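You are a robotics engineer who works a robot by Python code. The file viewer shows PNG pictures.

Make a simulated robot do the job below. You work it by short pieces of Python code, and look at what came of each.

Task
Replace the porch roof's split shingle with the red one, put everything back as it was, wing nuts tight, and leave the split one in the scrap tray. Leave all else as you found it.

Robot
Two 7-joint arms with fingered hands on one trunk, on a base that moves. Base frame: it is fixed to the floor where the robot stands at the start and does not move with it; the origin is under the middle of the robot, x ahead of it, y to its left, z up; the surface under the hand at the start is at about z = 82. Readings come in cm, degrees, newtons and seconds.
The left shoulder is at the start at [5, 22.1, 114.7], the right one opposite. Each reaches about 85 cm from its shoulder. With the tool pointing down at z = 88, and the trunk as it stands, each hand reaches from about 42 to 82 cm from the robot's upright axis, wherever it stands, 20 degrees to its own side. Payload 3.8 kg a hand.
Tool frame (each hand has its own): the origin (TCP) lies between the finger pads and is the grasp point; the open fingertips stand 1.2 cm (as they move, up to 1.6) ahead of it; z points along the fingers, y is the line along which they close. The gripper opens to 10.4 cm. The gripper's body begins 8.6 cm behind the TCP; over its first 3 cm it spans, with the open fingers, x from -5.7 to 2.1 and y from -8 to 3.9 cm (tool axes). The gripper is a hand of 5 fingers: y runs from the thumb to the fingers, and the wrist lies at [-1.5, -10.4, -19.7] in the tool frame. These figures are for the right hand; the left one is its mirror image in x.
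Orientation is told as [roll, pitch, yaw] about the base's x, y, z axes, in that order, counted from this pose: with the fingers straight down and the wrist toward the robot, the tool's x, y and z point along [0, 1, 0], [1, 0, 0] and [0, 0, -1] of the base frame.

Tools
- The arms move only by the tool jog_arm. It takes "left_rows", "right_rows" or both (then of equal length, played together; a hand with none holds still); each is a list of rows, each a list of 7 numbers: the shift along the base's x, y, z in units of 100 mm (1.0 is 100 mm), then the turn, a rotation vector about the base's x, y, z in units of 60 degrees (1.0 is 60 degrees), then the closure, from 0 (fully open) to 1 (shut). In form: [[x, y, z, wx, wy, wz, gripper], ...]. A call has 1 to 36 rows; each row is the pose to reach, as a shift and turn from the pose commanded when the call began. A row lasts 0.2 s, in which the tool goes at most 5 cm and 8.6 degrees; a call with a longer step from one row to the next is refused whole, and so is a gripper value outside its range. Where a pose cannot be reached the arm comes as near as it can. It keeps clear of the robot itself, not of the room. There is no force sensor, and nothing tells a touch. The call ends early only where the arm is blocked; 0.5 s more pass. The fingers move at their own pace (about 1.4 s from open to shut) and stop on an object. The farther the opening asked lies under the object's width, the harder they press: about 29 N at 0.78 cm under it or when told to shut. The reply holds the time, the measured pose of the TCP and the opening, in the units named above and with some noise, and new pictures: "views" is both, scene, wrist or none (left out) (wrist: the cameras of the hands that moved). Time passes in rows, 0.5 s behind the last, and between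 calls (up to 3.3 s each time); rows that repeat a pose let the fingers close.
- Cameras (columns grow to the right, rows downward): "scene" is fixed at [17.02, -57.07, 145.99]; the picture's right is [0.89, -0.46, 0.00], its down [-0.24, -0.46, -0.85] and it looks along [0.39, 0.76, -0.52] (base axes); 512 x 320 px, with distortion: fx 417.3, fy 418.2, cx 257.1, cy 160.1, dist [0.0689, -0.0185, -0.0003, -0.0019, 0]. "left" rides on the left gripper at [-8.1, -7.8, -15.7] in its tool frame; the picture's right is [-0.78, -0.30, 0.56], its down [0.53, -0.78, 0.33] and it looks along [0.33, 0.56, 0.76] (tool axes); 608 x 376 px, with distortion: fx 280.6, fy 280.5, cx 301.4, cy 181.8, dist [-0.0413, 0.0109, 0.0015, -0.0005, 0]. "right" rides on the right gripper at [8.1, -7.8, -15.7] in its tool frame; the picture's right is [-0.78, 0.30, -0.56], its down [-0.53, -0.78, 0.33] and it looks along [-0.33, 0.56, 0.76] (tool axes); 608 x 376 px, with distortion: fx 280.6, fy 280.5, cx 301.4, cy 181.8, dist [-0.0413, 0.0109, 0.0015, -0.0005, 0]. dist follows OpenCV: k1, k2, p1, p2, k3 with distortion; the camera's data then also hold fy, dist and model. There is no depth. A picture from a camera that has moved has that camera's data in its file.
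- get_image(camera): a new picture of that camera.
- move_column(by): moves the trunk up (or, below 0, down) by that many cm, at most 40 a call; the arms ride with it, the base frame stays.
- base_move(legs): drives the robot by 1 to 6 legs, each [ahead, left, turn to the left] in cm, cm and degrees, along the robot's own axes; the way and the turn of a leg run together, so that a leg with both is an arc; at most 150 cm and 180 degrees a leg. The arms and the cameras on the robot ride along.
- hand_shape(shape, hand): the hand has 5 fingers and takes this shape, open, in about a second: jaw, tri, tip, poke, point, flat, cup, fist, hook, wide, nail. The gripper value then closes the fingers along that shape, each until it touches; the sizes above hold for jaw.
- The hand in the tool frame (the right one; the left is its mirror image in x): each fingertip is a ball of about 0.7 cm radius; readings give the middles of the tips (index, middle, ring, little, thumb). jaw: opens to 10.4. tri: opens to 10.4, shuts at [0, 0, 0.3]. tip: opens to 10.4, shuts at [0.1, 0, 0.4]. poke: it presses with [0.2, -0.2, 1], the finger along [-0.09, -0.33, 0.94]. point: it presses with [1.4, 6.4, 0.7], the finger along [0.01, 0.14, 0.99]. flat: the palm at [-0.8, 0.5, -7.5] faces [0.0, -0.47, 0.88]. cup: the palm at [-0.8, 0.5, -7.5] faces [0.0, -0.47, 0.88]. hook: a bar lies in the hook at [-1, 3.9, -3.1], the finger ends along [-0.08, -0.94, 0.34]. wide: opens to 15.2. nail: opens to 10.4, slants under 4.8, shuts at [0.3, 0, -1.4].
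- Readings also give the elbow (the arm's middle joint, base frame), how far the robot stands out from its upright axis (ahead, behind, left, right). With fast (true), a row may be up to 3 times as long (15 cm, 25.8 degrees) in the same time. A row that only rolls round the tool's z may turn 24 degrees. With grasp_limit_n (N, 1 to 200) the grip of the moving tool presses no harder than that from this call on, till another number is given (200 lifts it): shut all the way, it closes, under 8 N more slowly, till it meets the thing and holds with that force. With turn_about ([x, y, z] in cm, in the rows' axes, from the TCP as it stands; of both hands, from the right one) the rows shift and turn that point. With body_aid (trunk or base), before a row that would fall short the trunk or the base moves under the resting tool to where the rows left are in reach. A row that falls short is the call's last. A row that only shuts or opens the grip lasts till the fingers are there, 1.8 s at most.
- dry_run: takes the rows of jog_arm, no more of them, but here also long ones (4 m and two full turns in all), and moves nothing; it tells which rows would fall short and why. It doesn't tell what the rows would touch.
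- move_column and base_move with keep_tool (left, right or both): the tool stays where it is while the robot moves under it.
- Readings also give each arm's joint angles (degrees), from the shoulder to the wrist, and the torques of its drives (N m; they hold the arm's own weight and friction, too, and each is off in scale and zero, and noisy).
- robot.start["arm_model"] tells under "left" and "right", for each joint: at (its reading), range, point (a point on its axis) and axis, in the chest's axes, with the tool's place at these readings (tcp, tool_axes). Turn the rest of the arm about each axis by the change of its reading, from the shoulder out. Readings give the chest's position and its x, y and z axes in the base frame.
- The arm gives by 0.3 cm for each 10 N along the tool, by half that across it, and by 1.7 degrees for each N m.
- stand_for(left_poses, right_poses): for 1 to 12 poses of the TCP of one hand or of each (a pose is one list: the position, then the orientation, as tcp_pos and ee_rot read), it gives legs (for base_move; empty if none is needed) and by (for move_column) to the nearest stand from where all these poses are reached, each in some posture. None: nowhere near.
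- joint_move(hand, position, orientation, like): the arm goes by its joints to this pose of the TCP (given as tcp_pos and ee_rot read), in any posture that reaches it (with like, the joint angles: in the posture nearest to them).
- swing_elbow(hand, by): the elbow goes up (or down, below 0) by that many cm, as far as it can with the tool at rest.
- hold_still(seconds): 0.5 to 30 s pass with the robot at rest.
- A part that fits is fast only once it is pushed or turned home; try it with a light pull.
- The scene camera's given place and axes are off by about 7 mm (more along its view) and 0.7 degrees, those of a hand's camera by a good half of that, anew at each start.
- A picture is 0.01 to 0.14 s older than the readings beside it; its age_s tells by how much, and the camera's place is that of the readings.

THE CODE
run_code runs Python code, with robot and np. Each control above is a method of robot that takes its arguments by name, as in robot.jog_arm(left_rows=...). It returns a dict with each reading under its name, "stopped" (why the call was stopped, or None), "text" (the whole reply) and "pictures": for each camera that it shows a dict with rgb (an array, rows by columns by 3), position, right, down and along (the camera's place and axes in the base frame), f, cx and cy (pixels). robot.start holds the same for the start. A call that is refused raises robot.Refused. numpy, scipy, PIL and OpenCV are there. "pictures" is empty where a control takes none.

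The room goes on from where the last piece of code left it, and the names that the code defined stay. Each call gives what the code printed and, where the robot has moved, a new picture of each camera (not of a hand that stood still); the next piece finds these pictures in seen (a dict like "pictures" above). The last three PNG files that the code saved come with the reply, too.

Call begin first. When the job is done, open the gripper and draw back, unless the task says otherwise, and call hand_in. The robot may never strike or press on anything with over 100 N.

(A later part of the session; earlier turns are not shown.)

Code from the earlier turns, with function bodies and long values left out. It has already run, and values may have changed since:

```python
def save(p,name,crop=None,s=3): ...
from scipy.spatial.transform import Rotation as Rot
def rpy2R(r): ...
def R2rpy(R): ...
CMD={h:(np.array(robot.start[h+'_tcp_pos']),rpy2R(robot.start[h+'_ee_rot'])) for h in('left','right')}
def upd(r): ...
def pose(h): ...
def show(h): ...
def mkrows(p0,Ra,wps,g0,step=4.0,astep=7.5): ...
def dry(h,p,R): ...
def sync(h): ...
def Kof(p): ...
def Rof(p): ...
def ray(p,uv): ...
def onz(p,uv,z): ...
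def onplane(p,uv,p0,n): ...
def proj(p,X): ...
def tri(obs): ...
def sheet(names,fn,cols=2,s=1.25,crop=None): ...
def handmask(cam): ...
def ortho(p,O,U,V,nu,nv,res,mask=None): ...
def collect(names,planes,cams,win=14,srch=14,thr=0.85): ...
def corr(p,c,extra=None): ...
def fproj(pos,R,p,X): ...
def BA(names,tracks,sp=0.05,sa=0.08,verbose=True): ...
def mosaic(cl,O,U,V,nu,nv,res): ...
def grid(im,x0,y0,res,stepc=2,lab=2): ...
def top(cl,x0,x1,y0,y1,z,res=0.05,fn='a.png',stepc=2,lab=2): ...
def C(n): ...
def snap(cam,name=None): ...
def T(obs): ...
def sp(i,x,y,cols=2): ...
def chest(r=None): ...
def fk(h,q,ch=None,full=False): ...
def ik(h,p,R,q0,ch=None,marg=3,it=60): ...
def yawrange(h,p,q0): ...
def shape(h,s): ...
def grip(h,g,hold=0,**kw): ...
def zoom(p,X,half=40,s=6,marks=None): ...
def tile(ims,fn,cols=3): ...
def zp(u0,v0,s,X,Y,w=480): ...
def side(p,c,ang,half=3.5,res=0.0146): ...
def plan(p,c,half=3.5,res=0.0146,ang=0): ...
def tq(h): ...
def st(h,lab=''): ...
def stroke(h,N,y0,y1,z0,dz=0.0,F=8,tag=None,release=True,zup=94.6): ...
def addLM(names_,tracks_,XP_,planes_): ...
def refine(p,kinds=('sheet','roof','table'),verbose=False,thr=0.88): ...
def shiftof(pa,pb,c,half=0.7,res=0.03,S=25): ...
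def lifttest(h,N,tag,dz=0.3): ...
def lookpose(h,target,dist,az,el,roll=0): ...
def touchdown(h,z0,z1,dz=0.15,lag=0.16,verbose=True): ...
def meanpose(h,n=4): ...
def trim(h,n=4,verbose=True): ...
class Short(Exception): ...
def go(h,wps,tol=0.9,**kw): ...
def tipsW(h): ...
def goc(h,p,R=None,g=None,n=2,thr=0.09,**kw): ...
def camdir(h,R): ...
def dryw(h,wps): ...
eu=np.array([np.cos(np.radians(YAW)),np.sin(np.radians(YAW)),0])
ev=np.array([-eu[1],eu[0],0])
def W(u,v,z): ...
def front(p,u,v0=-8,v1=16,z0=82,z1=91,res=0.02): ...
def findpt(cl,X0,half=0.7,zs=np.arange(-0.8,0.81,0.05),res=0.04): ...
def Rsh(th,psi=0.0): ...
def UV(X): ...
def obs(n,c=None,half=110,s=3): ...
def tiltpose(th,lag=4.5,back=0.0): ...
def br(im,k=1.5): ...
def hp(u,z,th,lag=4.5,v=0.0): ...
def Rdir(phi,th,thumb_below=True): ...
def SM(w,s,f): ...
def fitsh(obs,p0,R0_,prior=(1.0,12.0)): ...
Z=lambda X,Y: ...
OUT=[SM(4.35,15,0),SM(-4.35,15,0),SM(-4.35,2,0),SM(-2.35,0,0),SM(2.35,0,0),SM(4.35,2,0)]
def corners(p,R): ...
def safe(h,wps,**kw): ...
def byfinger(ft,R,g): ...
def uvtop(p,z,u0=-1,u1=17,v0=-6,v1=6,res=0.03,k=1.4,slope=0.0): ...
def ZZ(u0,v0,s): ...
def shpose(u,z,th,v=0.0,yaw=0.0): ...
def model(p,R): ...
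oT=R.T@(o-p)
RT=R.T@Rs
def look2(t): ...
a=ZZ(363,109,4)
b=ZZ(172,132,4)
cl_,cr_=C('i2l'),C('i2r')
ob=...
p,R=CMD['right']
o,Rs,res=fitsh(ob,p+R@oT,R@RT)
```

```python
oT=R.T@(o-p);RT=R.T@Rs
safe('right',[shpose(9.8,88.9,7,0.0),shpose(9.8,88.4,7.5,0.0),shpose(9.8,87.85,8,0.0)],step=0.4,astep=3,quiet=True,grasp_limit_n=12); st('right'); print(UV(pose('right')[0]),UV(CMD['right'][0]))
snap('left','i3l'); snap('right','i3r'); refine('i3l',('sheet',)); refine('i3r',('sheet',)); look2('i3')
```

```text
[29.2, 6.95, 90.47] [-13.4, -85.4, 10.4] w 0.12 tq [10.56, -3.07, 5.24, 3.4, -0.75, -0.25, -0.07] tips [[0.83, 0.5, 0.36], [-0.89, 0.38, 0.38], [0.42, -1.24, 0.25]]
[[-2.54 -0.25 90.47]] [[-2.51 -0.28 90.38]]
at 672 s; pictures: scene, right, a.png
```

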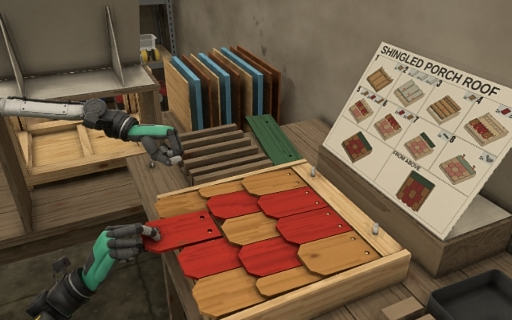

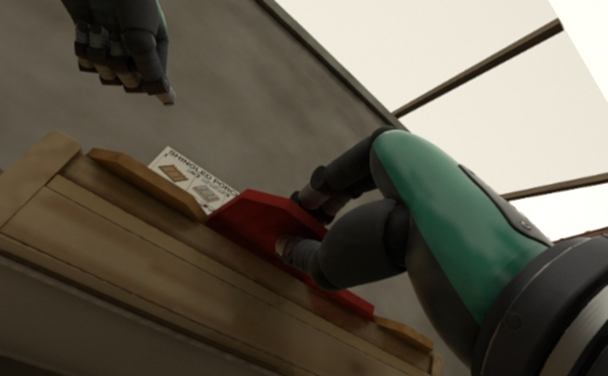

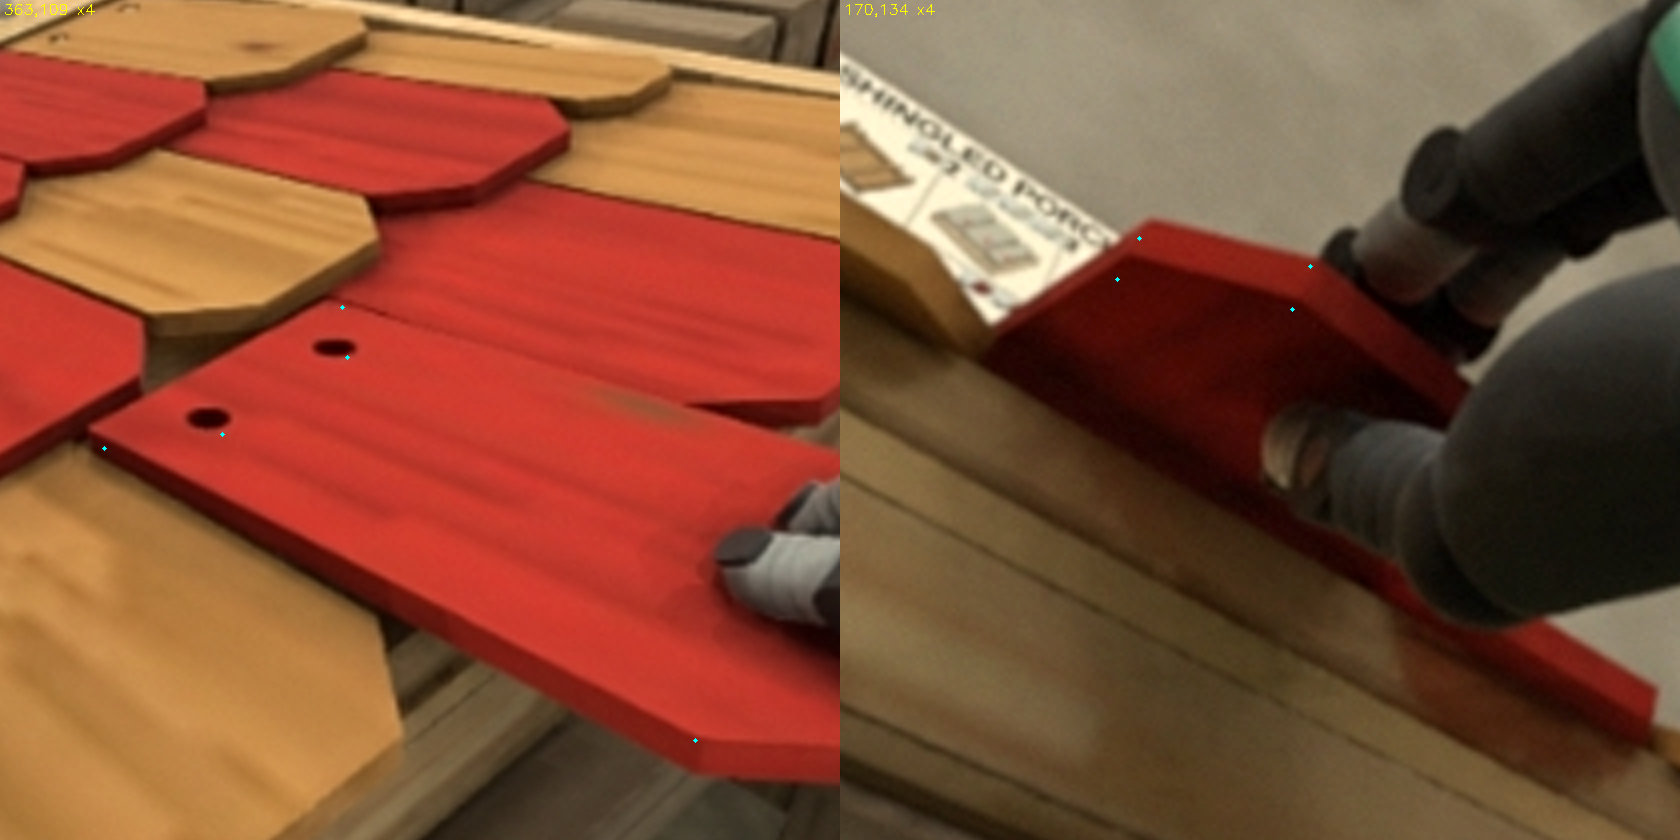

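```python
a=ZZ(363,109,4);b=ZZ(170,134,4);cl_,cr_=C('i3l'),C('i3r')
ob=[(cl_,SM(4.35,15,1),a(89,431)),(cl_,SM(2.22,13.2,1),a(208,418)),(cl_,SM(-2.22,13.2,1),a(334,348)),(cl_,SM(4.35,2,1),a(700,738)),(cl_,SM(4.35,2,-1),a(698,775)),(cl_,SM(-4.35,15,1),a(326,298)),
(cr_,SM(4.35,2,1),b(1148-840,217)),(cr_,SM(4.35,2,-1),b(1132-840,254)),(cr_,SM(2.35,0,1),b(1320-840,257)),(cr_,SM(2.35,0,-1),b(1301-840,296))]
p,R=CMD['right']
o,Rs,res=fitsh(ob,p+R@oT,R@RT);print(res)
print('tail in tool',(R.T@(o-p)).round(2),np.degrees(Rot.from_matrix(R.T@Rs).as_rotvec()).round(1))
X=UV(np.array([o+Rs@(m+[0,-0.4,0]) for m in OUT]));print(X, (X[:,2]-(88.85-0.076*X[:,0])).round(2))
```

```text
[ 0.1  0.2  0.4  0.5 -0.3 -0.4  1.5 -1.2  0.7 -0.7 -0.  -0.2  0.2 -0.1
 -1.7  0.6 -0.7 -0.6 -0.8  0.4]
tail in tool [ 0.26 -0.15 -2.49] [1.3 2.5 3.4]
[[ 9.76  4.83 88.65]
 [ 9.99 -3.86 88.31]
 [-2.93 -4.26 89.65]
 [-4.98 -2.32 89.93]
 [-5.1   2.37 90.12]
 [-3.17  4.43 89.99]] [0.54 0.22 0.58 0.7  0.88 0.9 ]
at 672 s; pictures: none, as the robot has not moved
```

```python
oT=R.T@(o-p);RT=R.T@Rs
safe('right',[shpose(9.85,88.2,8,0.1,0.5),shpose(9.85,87.9,8,0.05,0.3),shpose(9.85,87.55,8.5,0.05,0.3)],step=0.3,astep=2,quiet=True); st('right'); print(UV(pose('right')[0]),UV(CMD['right'][0]))
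snap('left','i4l'); snap('right','i4r'); refine('i4l',('sheet',)); refine('i4r',('sheet',)); look2('i4')
```

```text
[29.07, 6.87, 90.15] [-27.5, -82.2, 23.1] w 0.15 tq [10.26, -4.07, 4.91, 3.21, -0.7, -0.29, -0.02] tips [[0.83, 0.5, 0.36], [-0.81, 0.46, 0.35], [0.24, -1.32, 0.29]]
[[-2.67 -0.34 90.15]] [[-2.45 -0.38 90.02]]
at 673 s; pictures: scene, right, a.png
```

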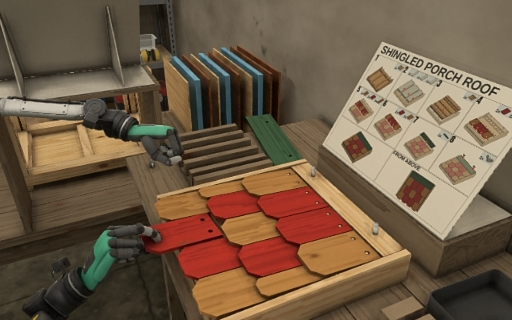

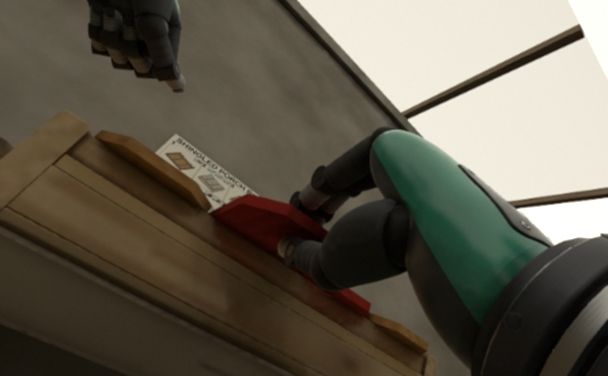

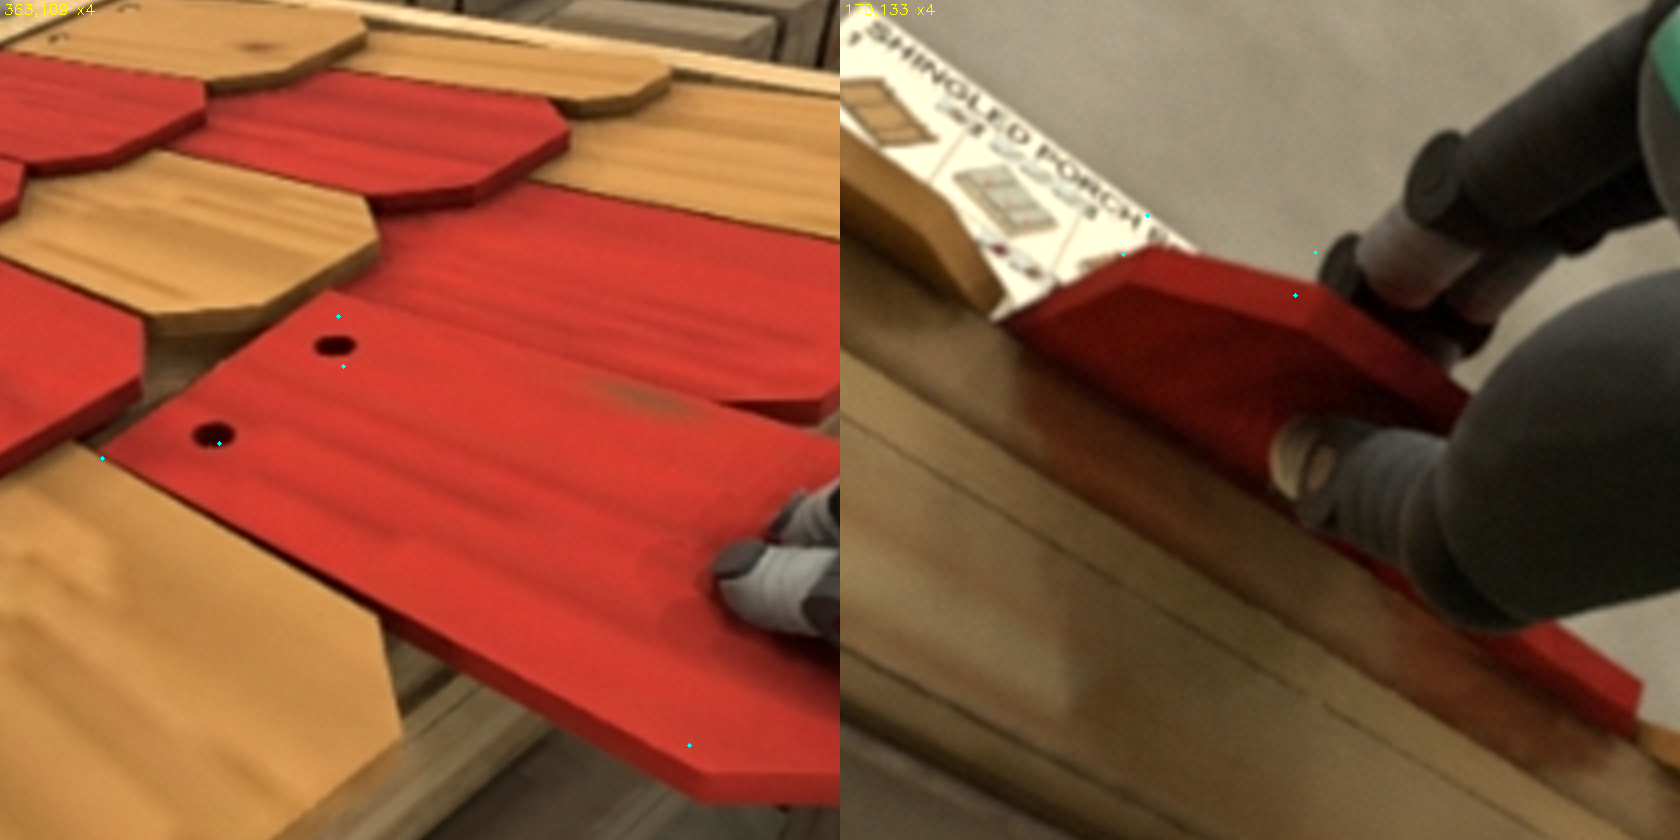

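```python
def refit(t,a,b,L,Rr):
    cl_,cr_=C(t+'l'),C(t+'r')
    ML=[SM(4.35,15,1),SM(2.22,13.2,1),SM(-2.22,13.2,1),SM(4.35,2,1),SM(4.35,2,-1),SM(-4.35,15,1)];MR=[SM(4.35,2,1),SM(4.35,2,-1),SM(2.35,0,1),SM(2.35,0,-1)]
    ob=[(cl_,m,a(*x)) for m,x in zip(ML,L) if x]+[(cr_,m,b(x[0]-840,x[1])) for m,x in zip(MR,Rr) if x]
    p,R=CMD['right'];o,Rs,res=fitsh(ob,p+R@oT,R@RT);print(res)
    print('tail in tool',(R.T@(o-p)).round(2),np.degrees(Rot.from_matrix(R.T@Rs).as_rotvec()).round(1))
    X=UV(np.array([o+Rs@(m+[0,-0.4,0]) for m in OUT]));print(X, (X[:,2]-(88.85-0.076*X[:,0])).round(2))
    return R.T@(o-p),R.T@Rs
o2,R2=refit('i4',ZZ(363,109,4),ZZ(170,133,4),[(101,452),(213,435),(335,345),(704,773),(701,805),(329,290)],[(1152,243),(1129,282),(1323,287),(1302,328)])
p,R=CMD['right']
Rn=Rsh(8.0,0.0)
print(np.degrees(Rot.from_matrix(Rn@R.T).as_rotvec()).round(1))
```

```text
[-0.6  0.1  0.8 -0.   0.2  0.3  1.1 -1.2  1.  -0.7 -0.4 -0.2 -1.1 -0.5
 -1.   0.6 -0.6 -0.8 -0.2  0.7]
tail in tool [ 0.02 -0.48 -2.51] [-2.6  4.2 -0.3]
[[ 9.72  4.57 87.94]
 [10.09 -4.1  88.47]
 [-2.86 -4.58 89.56]
 [-4.93 -2.66 89.61]
 [-5.13  2.03 89.32]
 [-3.22  4.1  89.03]] [-0.17  0.39  0.49  0.39  0.08 -0.06]
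[3.7 0.6 1.7]
at 673 s; pictures: none, as the robot has not moved
```

```python
oT,RT=o2,R2
safe('right',[shpose(9.85,88.0,7,0.05,0),shpose(9.85,87.65,8.2,0.05,0)],step=0.3,astep=1.5,quiet=True); st('right'); print(UV(pose('right')[0]),UV(CMD['right'][0]))
snap('left','i5l'); snap('right','i5r'); refine('i5l',('sheet',)); refine('i5r',('sheet',)); look2('i5')
```

```text
[29.19, 7.08, 90.17] [-1.9, -79.3, -4.6] w 0.21 tq [10.15, -3.11, 5.08, 3.61, -0.75, -0.38, 0.0] tips [[0.83, 0.5, 0.36], [-0.92, 0.55, 0.41], [0.1, -1.29, 0.33]]
[[-2.56 -0.12 90.17]] [[-2.39 -0.15 90.18]]
at 675 s; pictures: scene, right, a.png
```

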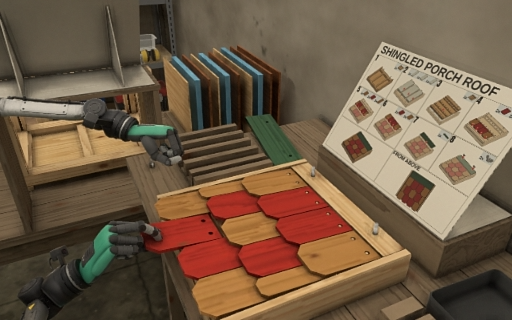

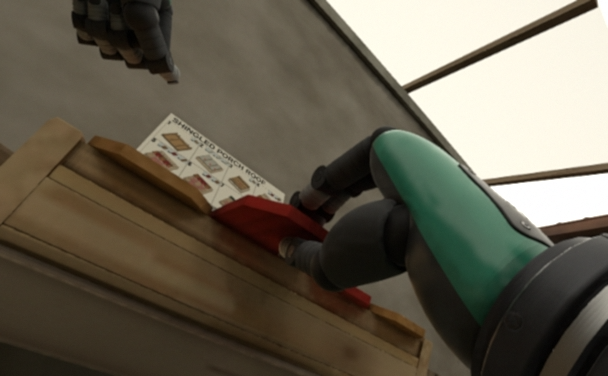

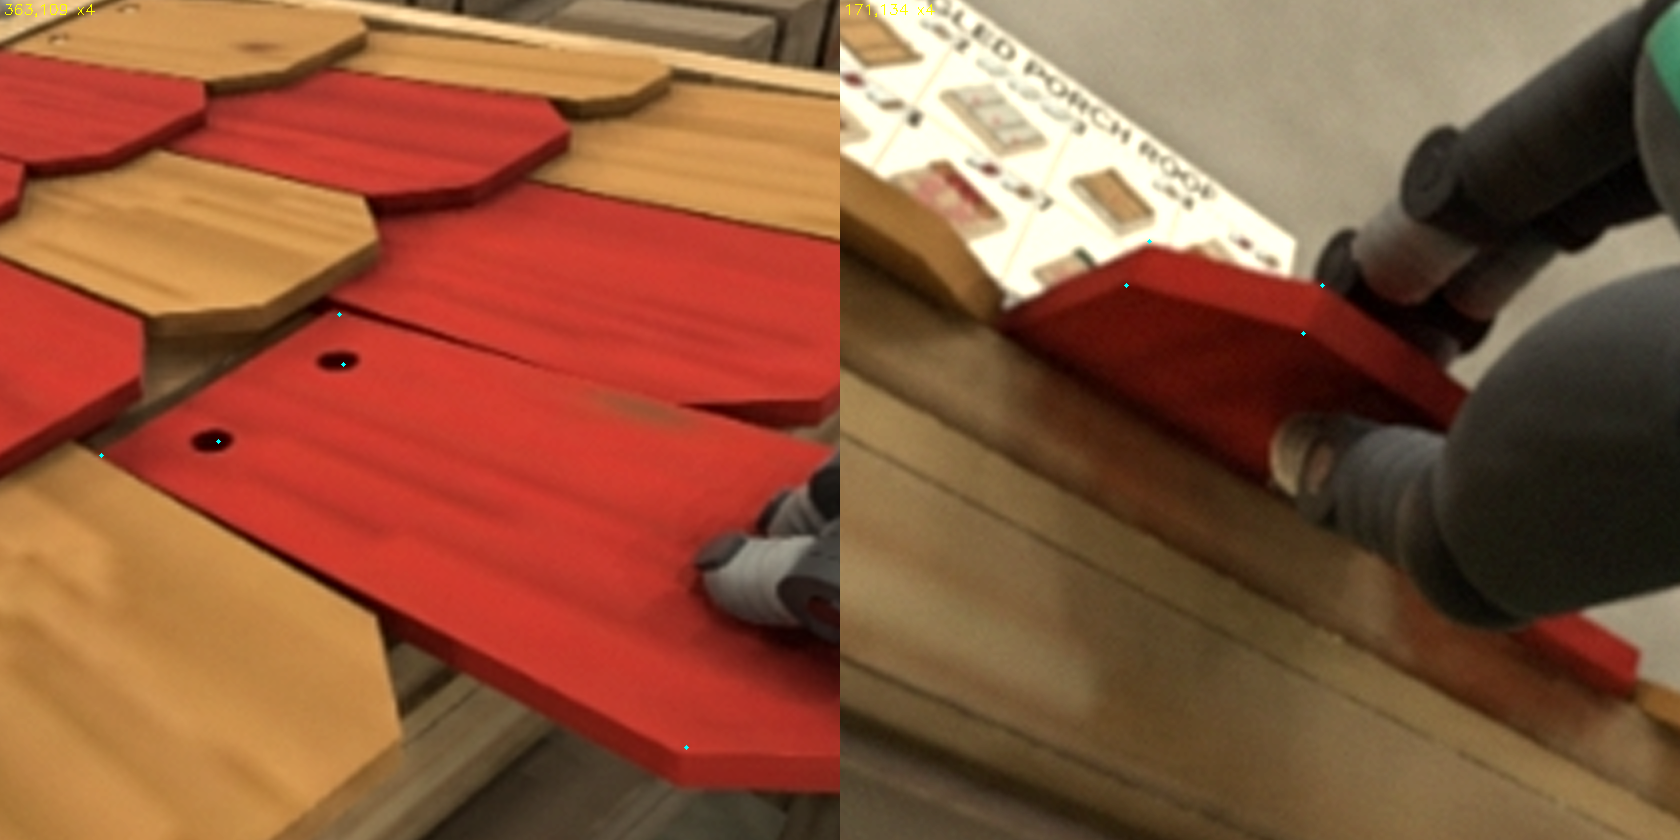

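```python
safe('right',[shpose(10.4,87.62,8.2,0.05),shpose(11.0,87.6,8.2,0.05)],step=0.25,quiet=True); st('right'); print(UV(pose('right')[0]),UV(CMD['right'][0]))
snap('left','i6l'); refine('i6l',('sheet',))
safe('right',[shpose(10.95,88.0,4.4,0.05),shpose(10.95,88.35,1.8,0.05)],step=0.25,astep=1.2,quiet=True); st('right'); print(UV(pose('right')[0]),UV(CMD['right'][0]))
snap('left','i7l'); refine('i7l',('sheet',))
def lookL(ns,c=None): tile([br(zoom(C(n),W(7.5,0,89.5) if c is None else c,85,4),1.3) for n in ns],'a.png',2)
lookL(['i6l','i7l'])
```

```text
[30.35, 7.03, 90.15] [-2.1, -79.2, -4.3] w 0.22 tq [10.94, -3.4, 5.03, 3.32, -0.59, -0.27, -0.1] tips [[0.83, 0.5, 0.36], [-0.92, 0.55, 0.41], [0.05, -1.3, 0.3]]
[[-1.4  -0.13 90.15]] [[-1.24 -0.15 90.13]]
 [30.1, 6.99, 89.55] [-1.0, -85.4, -5.2] w 0.22 tq [9.85, -4.08, 3.72, 3.22, -0.49, -0.11, -0.07] tips [[0.83, 0.5, 0.36], [-0.92, 0.55, 0.41], [-0.06, -1.15, 0.29]]
[[-1.64 -0.18 89.55]] [[-1.49 -0.15 89.5 ]]
at 678 s; pictures: scene, right, a.png
```

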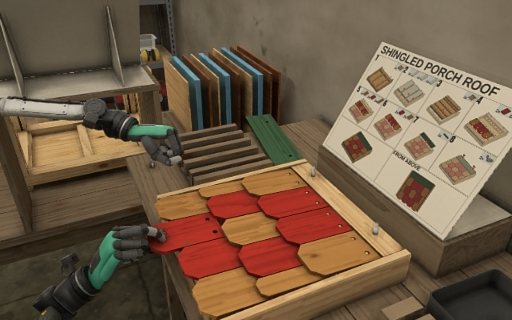

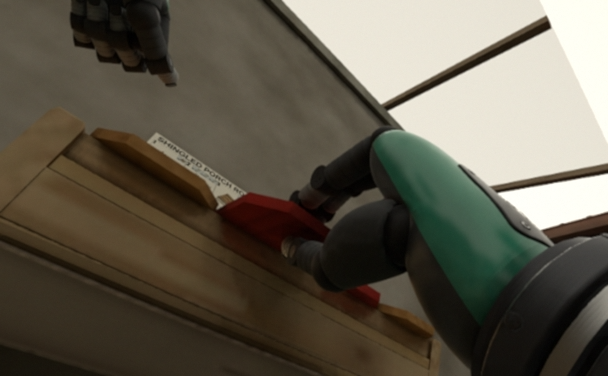

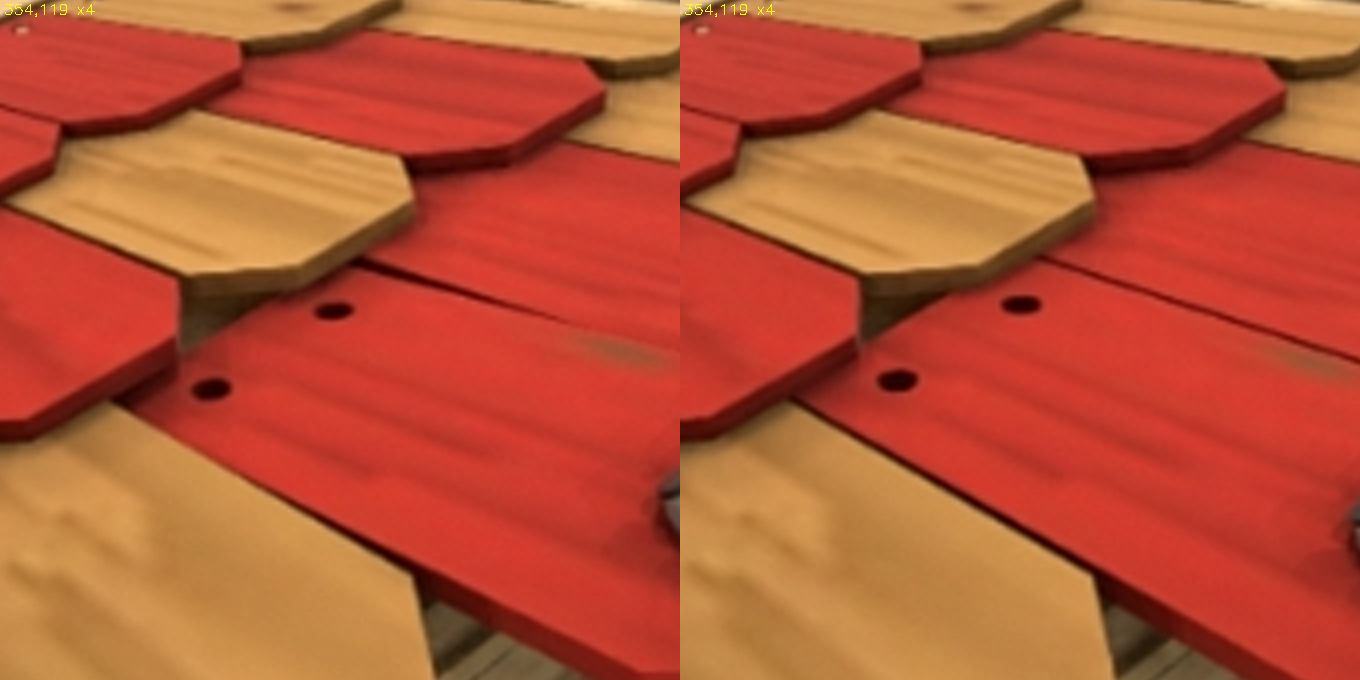

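```python
p=CMD['right'][0].copy()
go('right',(p+[0,0,-0.25],None,None),step=0.12,quiet=True); st('right'); snap('left','i8l'); refine('i8l',('sheet',))
lookL(['i7l','i8l'])
```

```text
[30.01, 6.93, 89.41] [1.9, -85.8, -8.3] w 0.15 tq [8.97, -3.68, 3.5, 2.66, -0.1, 0.09, -0.11] tips [[0.91, 0.64, 0.51], [-0.95, 0.64, 0.42], [-0.06, -1.15, 0.29]]
at 679 s; pictures: scene, a.png
```

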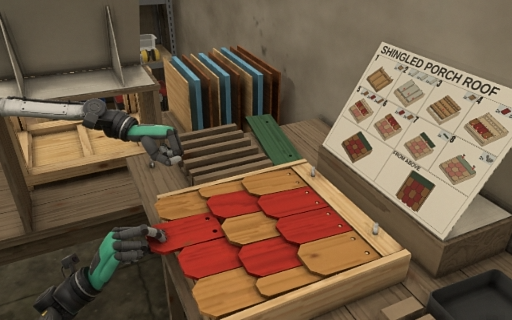

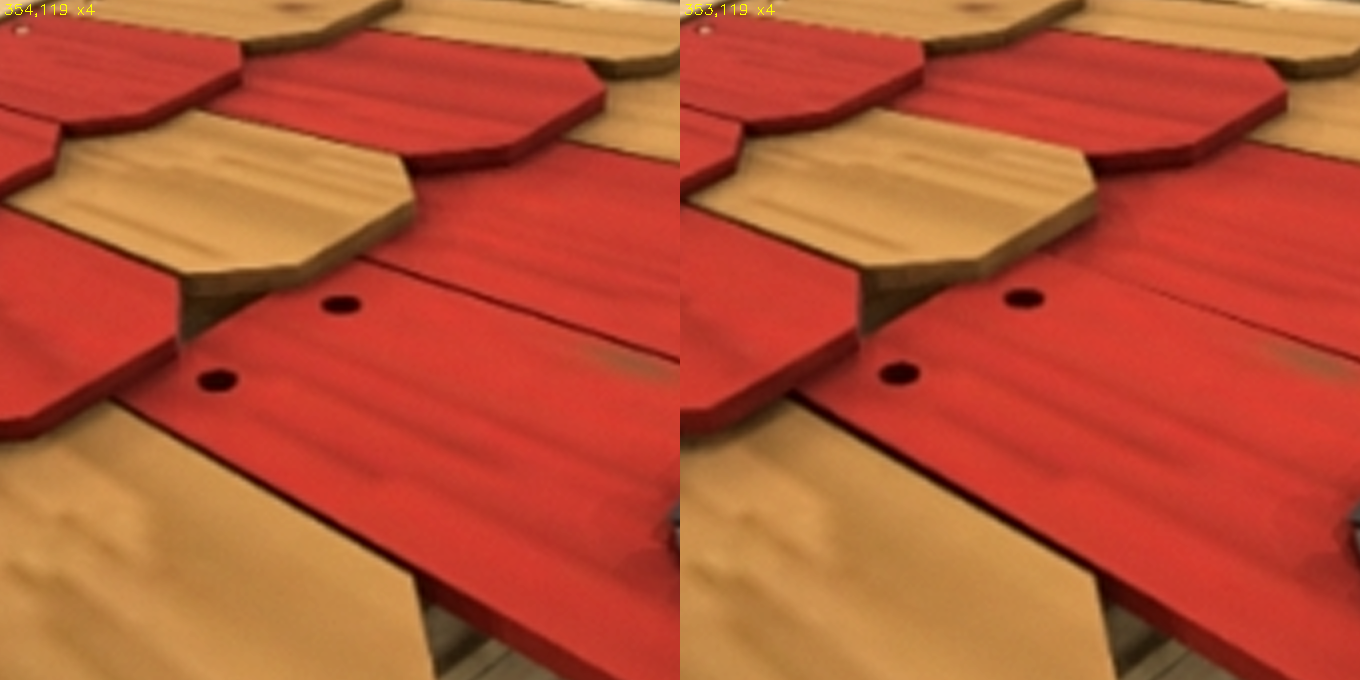

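```python
p=CMD['right'][0].copy()
go('right',(p+eu*1.5+[0,0,-0.05],None,None),step=0.25,quiet=True); st('right'); print(UV(pose('right')[0]),UV(CMD['right'][0])); snap('left','i9l'); refine('i9l',('sheet',))
go('right',(CMD['right'][0]+[0,0,0.2],None,None),quiet=True)
grip('right',0.8,hold=1); snap('left','i10l'); refine('i10l',('sheet',))
lookL(['i9l','i10l'])
tile([uvtop('i10l',89.65,-5,16,-7,7,0.025,1.3,0.076),uvtop('o12',89.65,-5,16,-7,7,0.025,1.3,0.076)],'b.png',2)
```

```text
[31.43, 6.95, 89.31] [0.8, -85.7, -7.2] w 0.19 tq [9.87, -2.78, 4.65, 2.26, 0.02, -0.02, -0.04] tips [[0.81, 0.67, 0.54], [-0.79, 0.66, 0.41], [0.04, -1.11, 0.2]]
[[-0.31 -0.16 89.31]] [[ 1.00e-02 -1.50e-01  8.92e+01]]
at 683 s; pictures: scene, right, a.png, b.png
```

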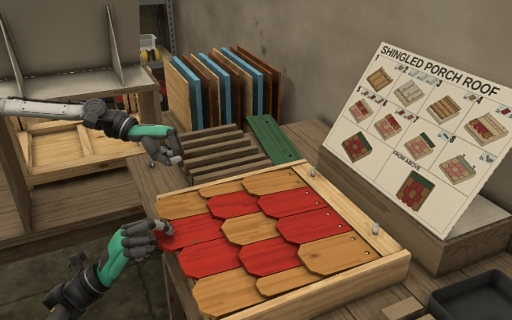

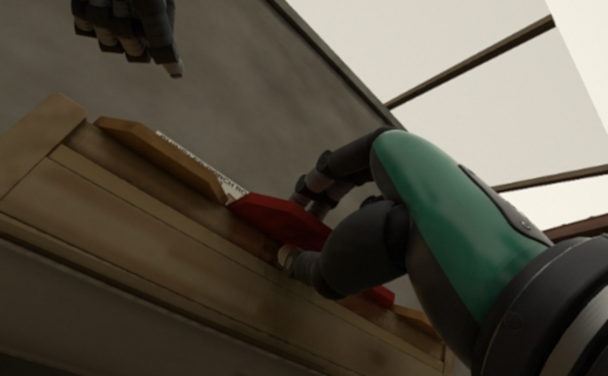

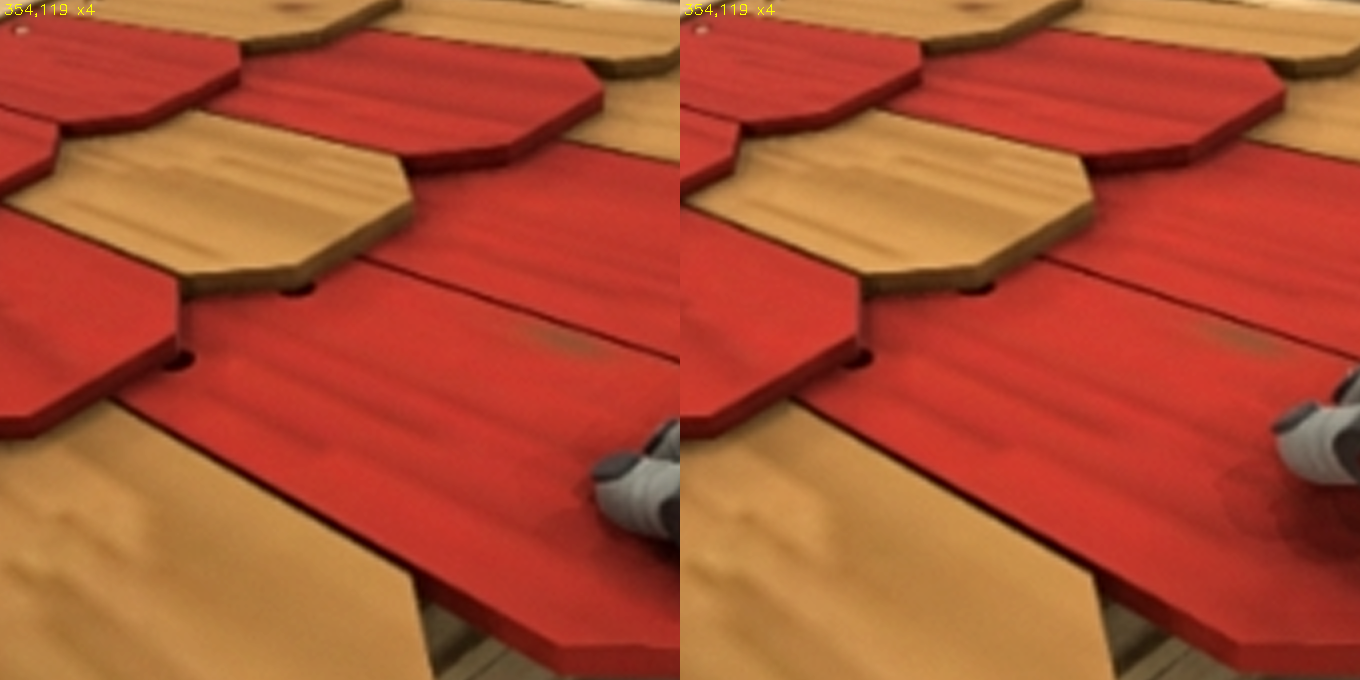

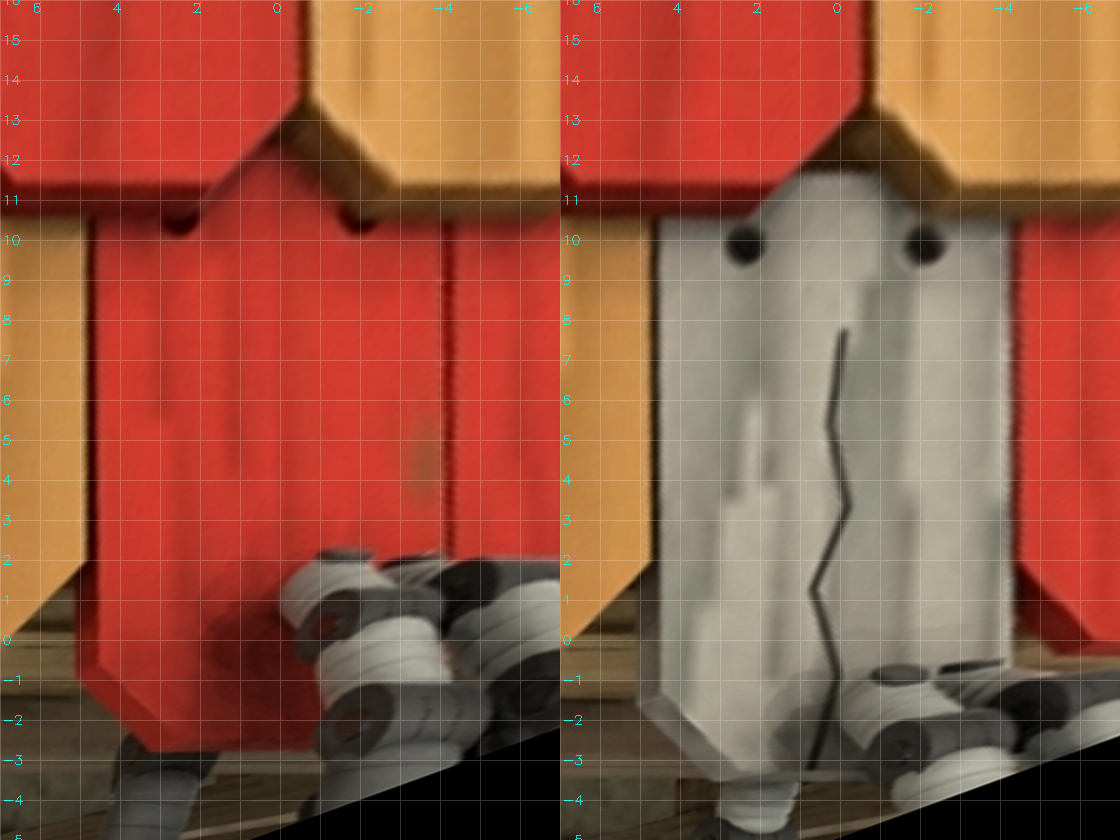

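```python
goc('right',W(-1.95,0.1,89.55),Rsh(4.4,0),step=0.7); st('right'); print(UV(pose('right')[0]))
grip('right',1.0,hold=2,grasp_limit_n=14); st('right','shut'); snap('left','j0l'); refine('j0l',('sheet',))
PJ=CMD['right'][0].copy()
go('right',(PJ+[0,0,-0.55]+eu*0.1,Rsh(-1,0),None),step=0.15,astep=1.5,quiet=True); st('right'); snap('left','j1l'); refine('j1l',('sheet',))
lookL(['j0l','j1l'])
```

```text
[29.85, 7.18, 89.53] [3.3, -85.6, -5.7] w 2.25 tq [11.14, -4.73, 5.4, 3.03, -0.8, -0.4, 0.06] tips [[0.88, 1.81, 0.38], [-0.89, 1.83, 0.43], [0.06, -1.96, 0.32]]
[[-1.9   0.   89.53]]
shut [29.86, 7.22, 89.5] [-2.0, -85.4, -0.2] w 0.45 tq [10.58, -3.86, 4.94, 3.51, -0.84, -0.58, -0.06] tips [[0.88, 0.66, 0.37], [-0.93, 0.8, 0.35], [-0.01, -0.97, 0.39]]
 [29.93, 7.35, 89.02] [-175.8, -88.6, 173.6] w 0.44 tq [10.31, -3.62, 3.83, 2.02, -0.07, -0.2, -0.03] tips [[0.82, 0.82, 0.34], [-0.89, 0.82, 0.38], [0.04, -1.0, 0.22]]
at 688 s; pictures: scene, right, a.png
```

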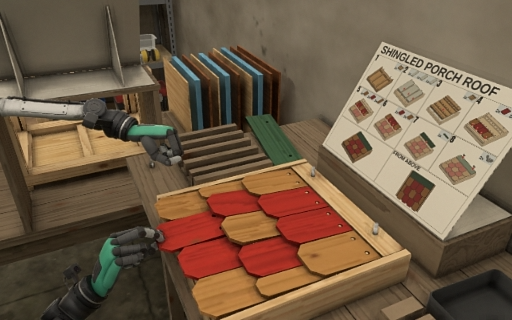

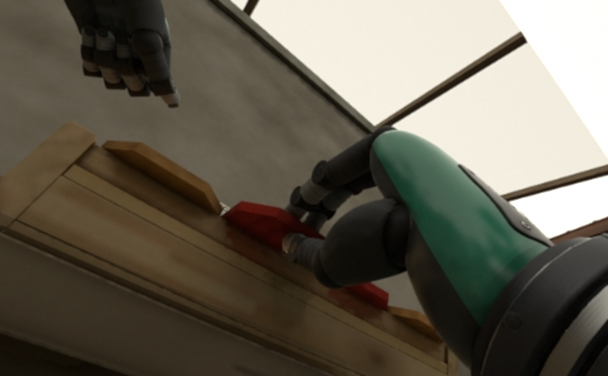

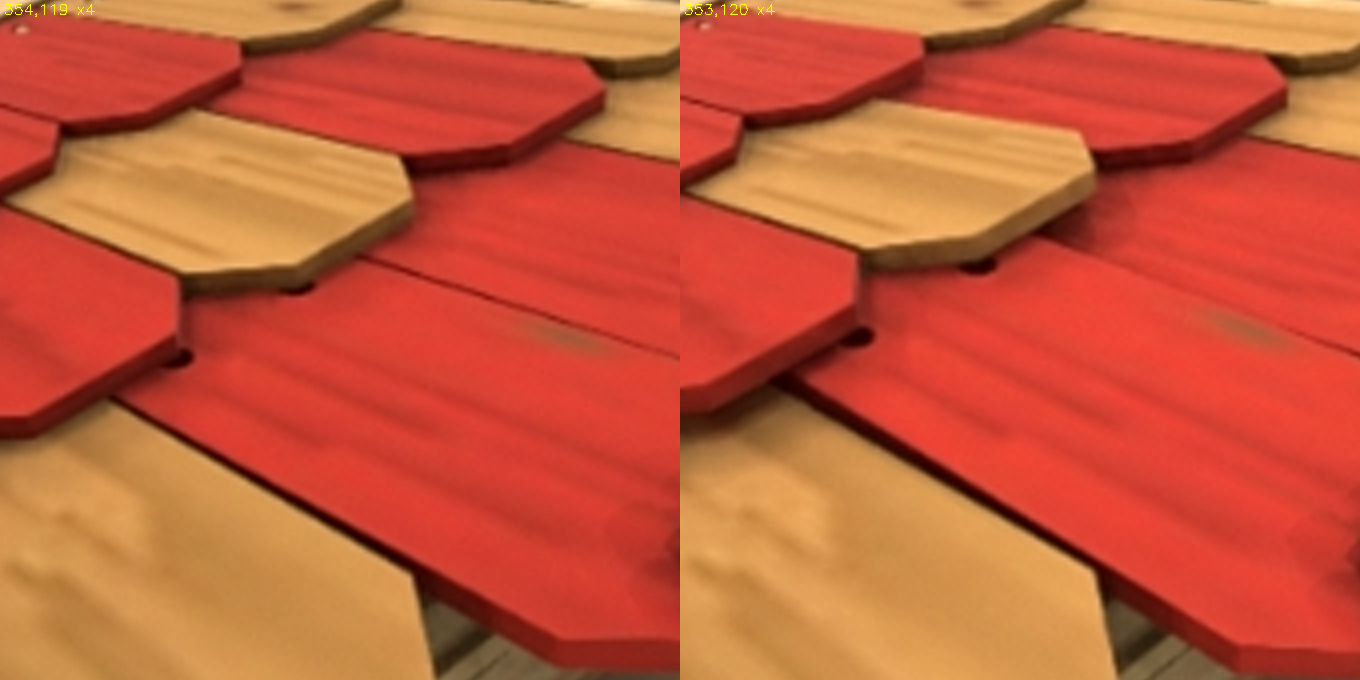

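```python
go('right',(PJ+[0,0,-0.75]+eu*0.1-ev*0.05,Rsh(-2.5,-0.3),None),step=0.1,astep=1,quiet=True); st('right'); snap('left','j2l'); refine('j2l',('sheet',))
go('right',(PJ+[0,0,-0.8]+eu*1.3-ev*0.1,None,None),step=0.2,quiet=True); st('right'); print(UV(pose('right')[0]),UV(CMD['right'][0])); snap('left','j3l'); refine('j3l',('sheet',))
lookL(['j2l','j3l'])
```

```text
[29.84, 7.32, 88.85] [-177.8, -87.3, 175.3] w 0.44 tq [8.65, -3.92, 3.45, 1.91, 0.08, 0.06, -0.05] tips [[0.82, 0.82, 0.34], [-0.89, 0.82, 0.38], [0.04, -1.0, 0.22]]
 [30.92, 7.32, 89.03] [-178.6, -87.1, 176.2] w 0.54 tq [9.37, -1.97, 3.69, 1.5, 0.56, 0.08, -0.25] tips [[0.82, 0.82, 0.34], [-0.91, 0.91, 0.33], [-0.01, -0.89, 0.23]]
[[-0.84  0.19 89.03]] [[-0.65  0.   88.75]]
at 691 s; pictures: scene, right, a.png
```

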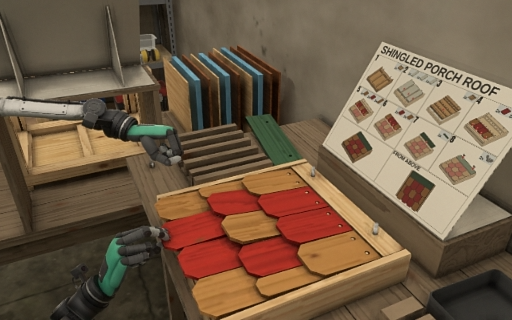

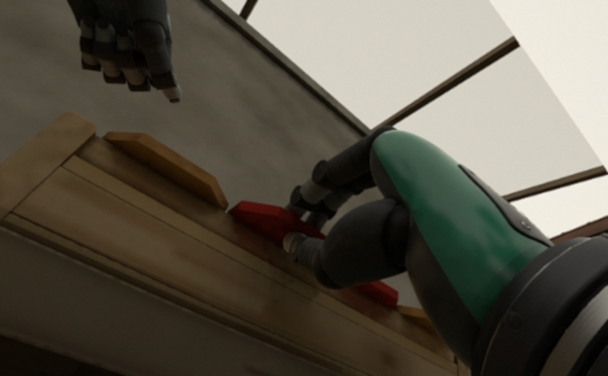

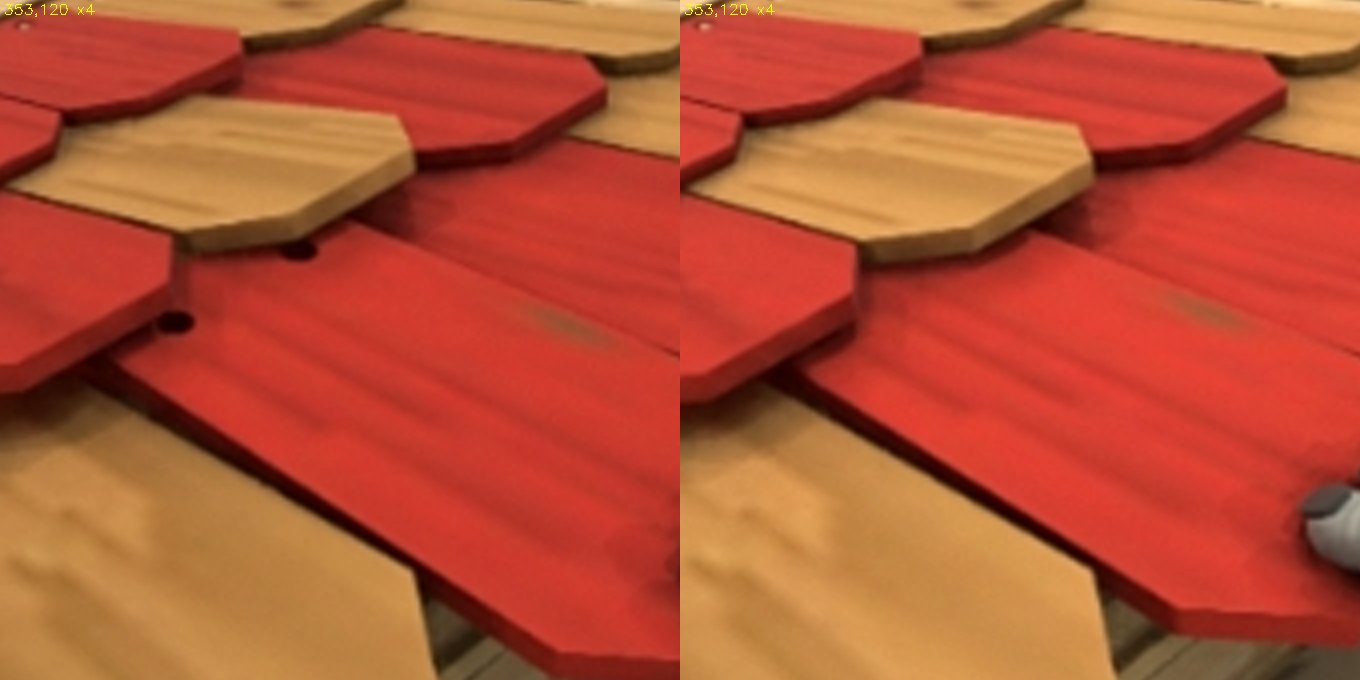

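```python
p=CMD['right'][0].copy(); p[2]=89.3
go('right',(p,Rsh(1.5,-0.3),None),step=0.2,astep=1.5,quiet=True); st('right'); snap('left','j4l'); refine('j4l',('sheet',))
go('right',(p+eu*1.0-ev*0.05,None,None),step=0.2,quiet=True); st('right'); print(UV(pose('right')[0]),UV(CMD['right'][0])); snap('left','j5l'); refine('j5l',('sheet',))
lookL(['j4l','j5l'])
tile([uvtop('j5l',89.55,-3,14,-7,7,0.025,1.3,0.012),uvtop('o0',89.65,-3,14,-7,7,0.025,1.3,0.076)],'b.png',2)
```

```text
[31.13, 7.24, 89.26] [0.1, -88.6, -2.6] w 0.53 tq [10.96, -3.16, 4.96, 3.42, -0.64, -0.53, -0.03] tips [[0.81, 0.65, 0.39], [-0.81, 0.8, 0.25], [-0.11, -1.02, 0.22]]
 [32.18, 7.18, 89.32] [1.0, -88.7, -3.5] w 0.53 tq [12.02, -3.9, 5.38, 2.48, -0.6, -0.44, -0.01] tips [[0.81, 0.65, 0.39], [-0.81, 0.8, 0.25], [-0.11, -1.02, 0.22]]
[[ 0.43  0.1  89.32]] [[ 3.50e-01 -5.00e-02  8.93e+01]]
at 694 s; pictures: scene, right, a.png, b.png
```

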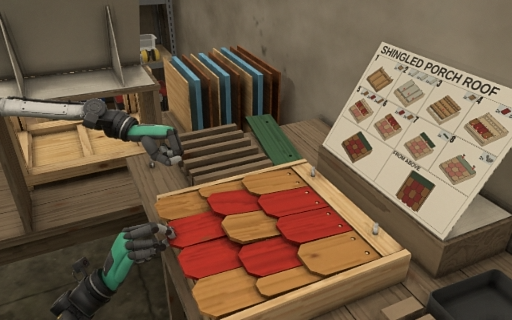

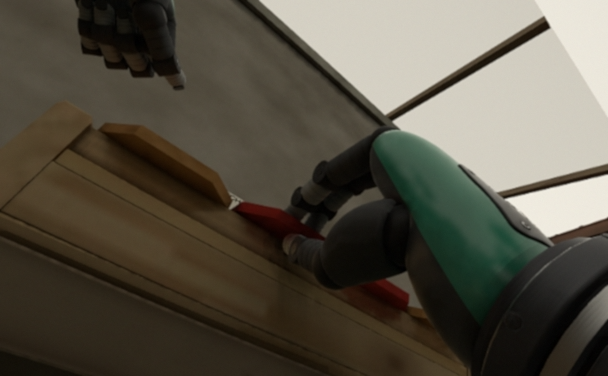

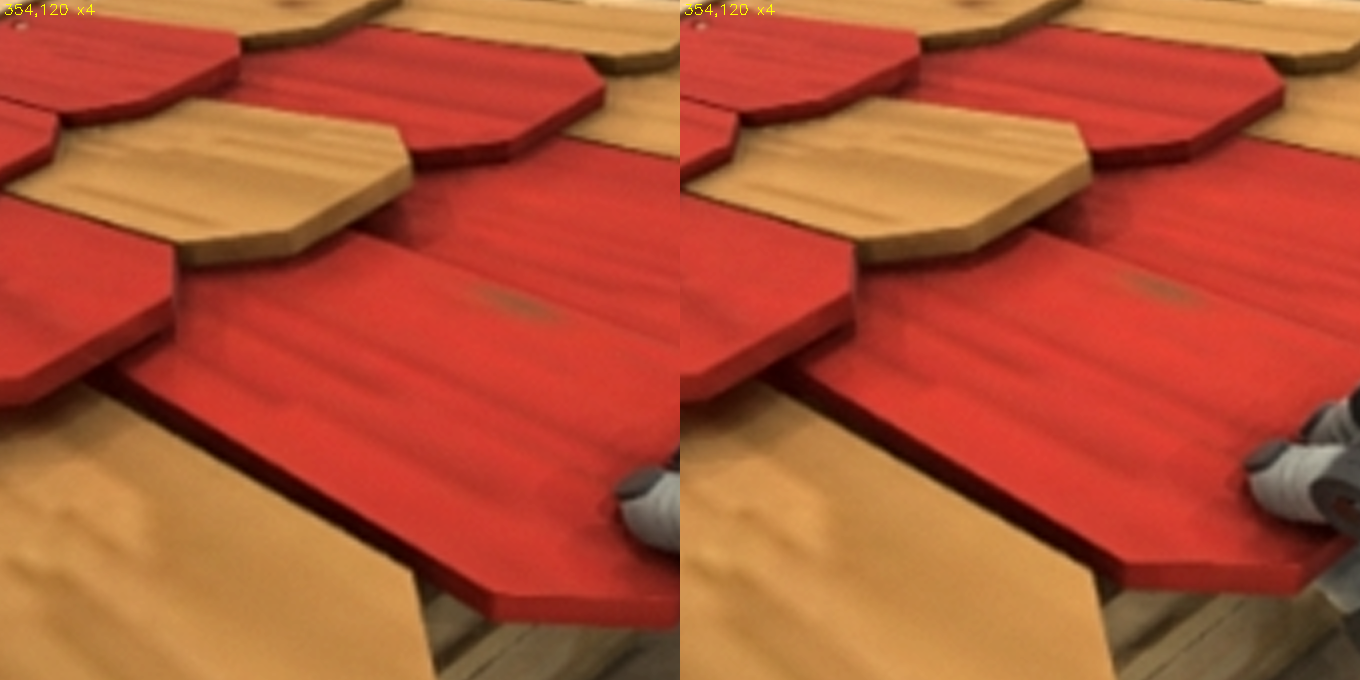

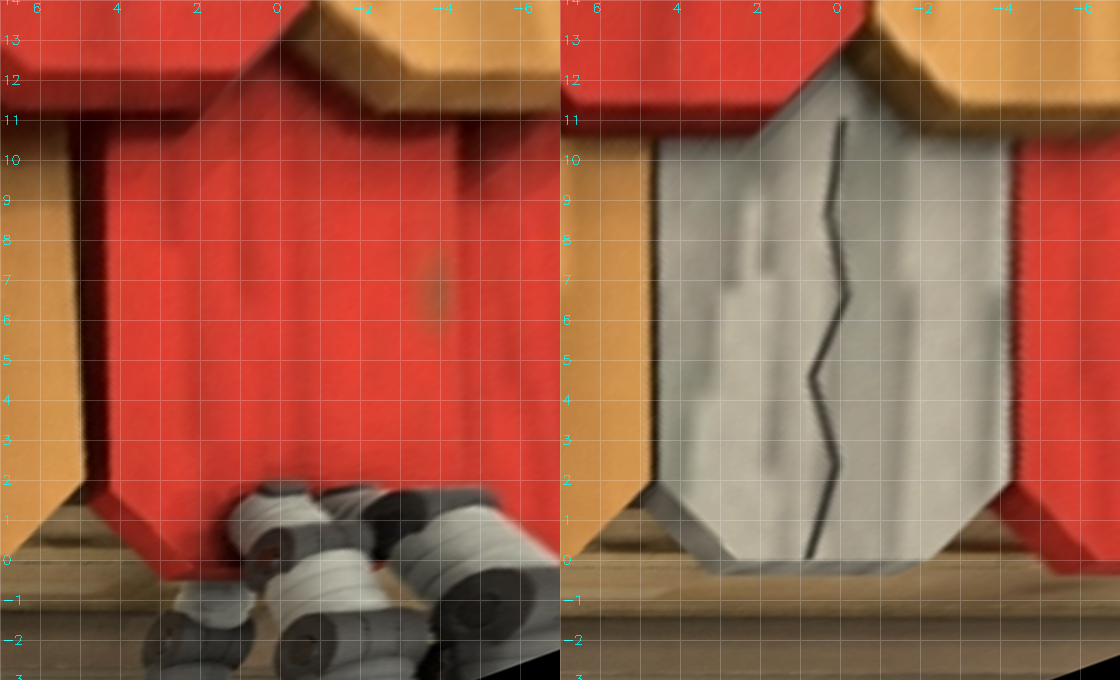

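```python
p=CMD['right'][0].copy()
go('right',(p+eu*0.35+ev*0.08,Rsh(3,-0.1),None),step=0.1,astep=0.5,quiet=True); st('right'); print(UV(pose('right')[0]),UV(CMD['right'][0])); snap('left','j6l'); refine('j6l',('sheet',))
lookL(['j5l','j6l'])
tile([uvtop('j6l',89.65,-3,14,-7,7,0.025,1.3,0.076),uvtop('o0',89.65,-3,14,-7,7,0.025,1.3,0.076)],'b.png',2)
```

```text
[32.37, 7.19, 89.39] [-0.7, -86.9, -1.8] w 0.43 tq [12.6, -3.31, 5.26, 1.91, -0.69, -0.56, -0.05] tips [[0.81, 0.65, 0.39], [-0.88, 0.72, 0.41], [-0.08, -1.11, 0.24]]
[[ 0.62  0.11 89.39]] [[7.00e-01 3.00e-02 8.93e+01]]
at 695 s; pictures: scene, a.png, b.png
```

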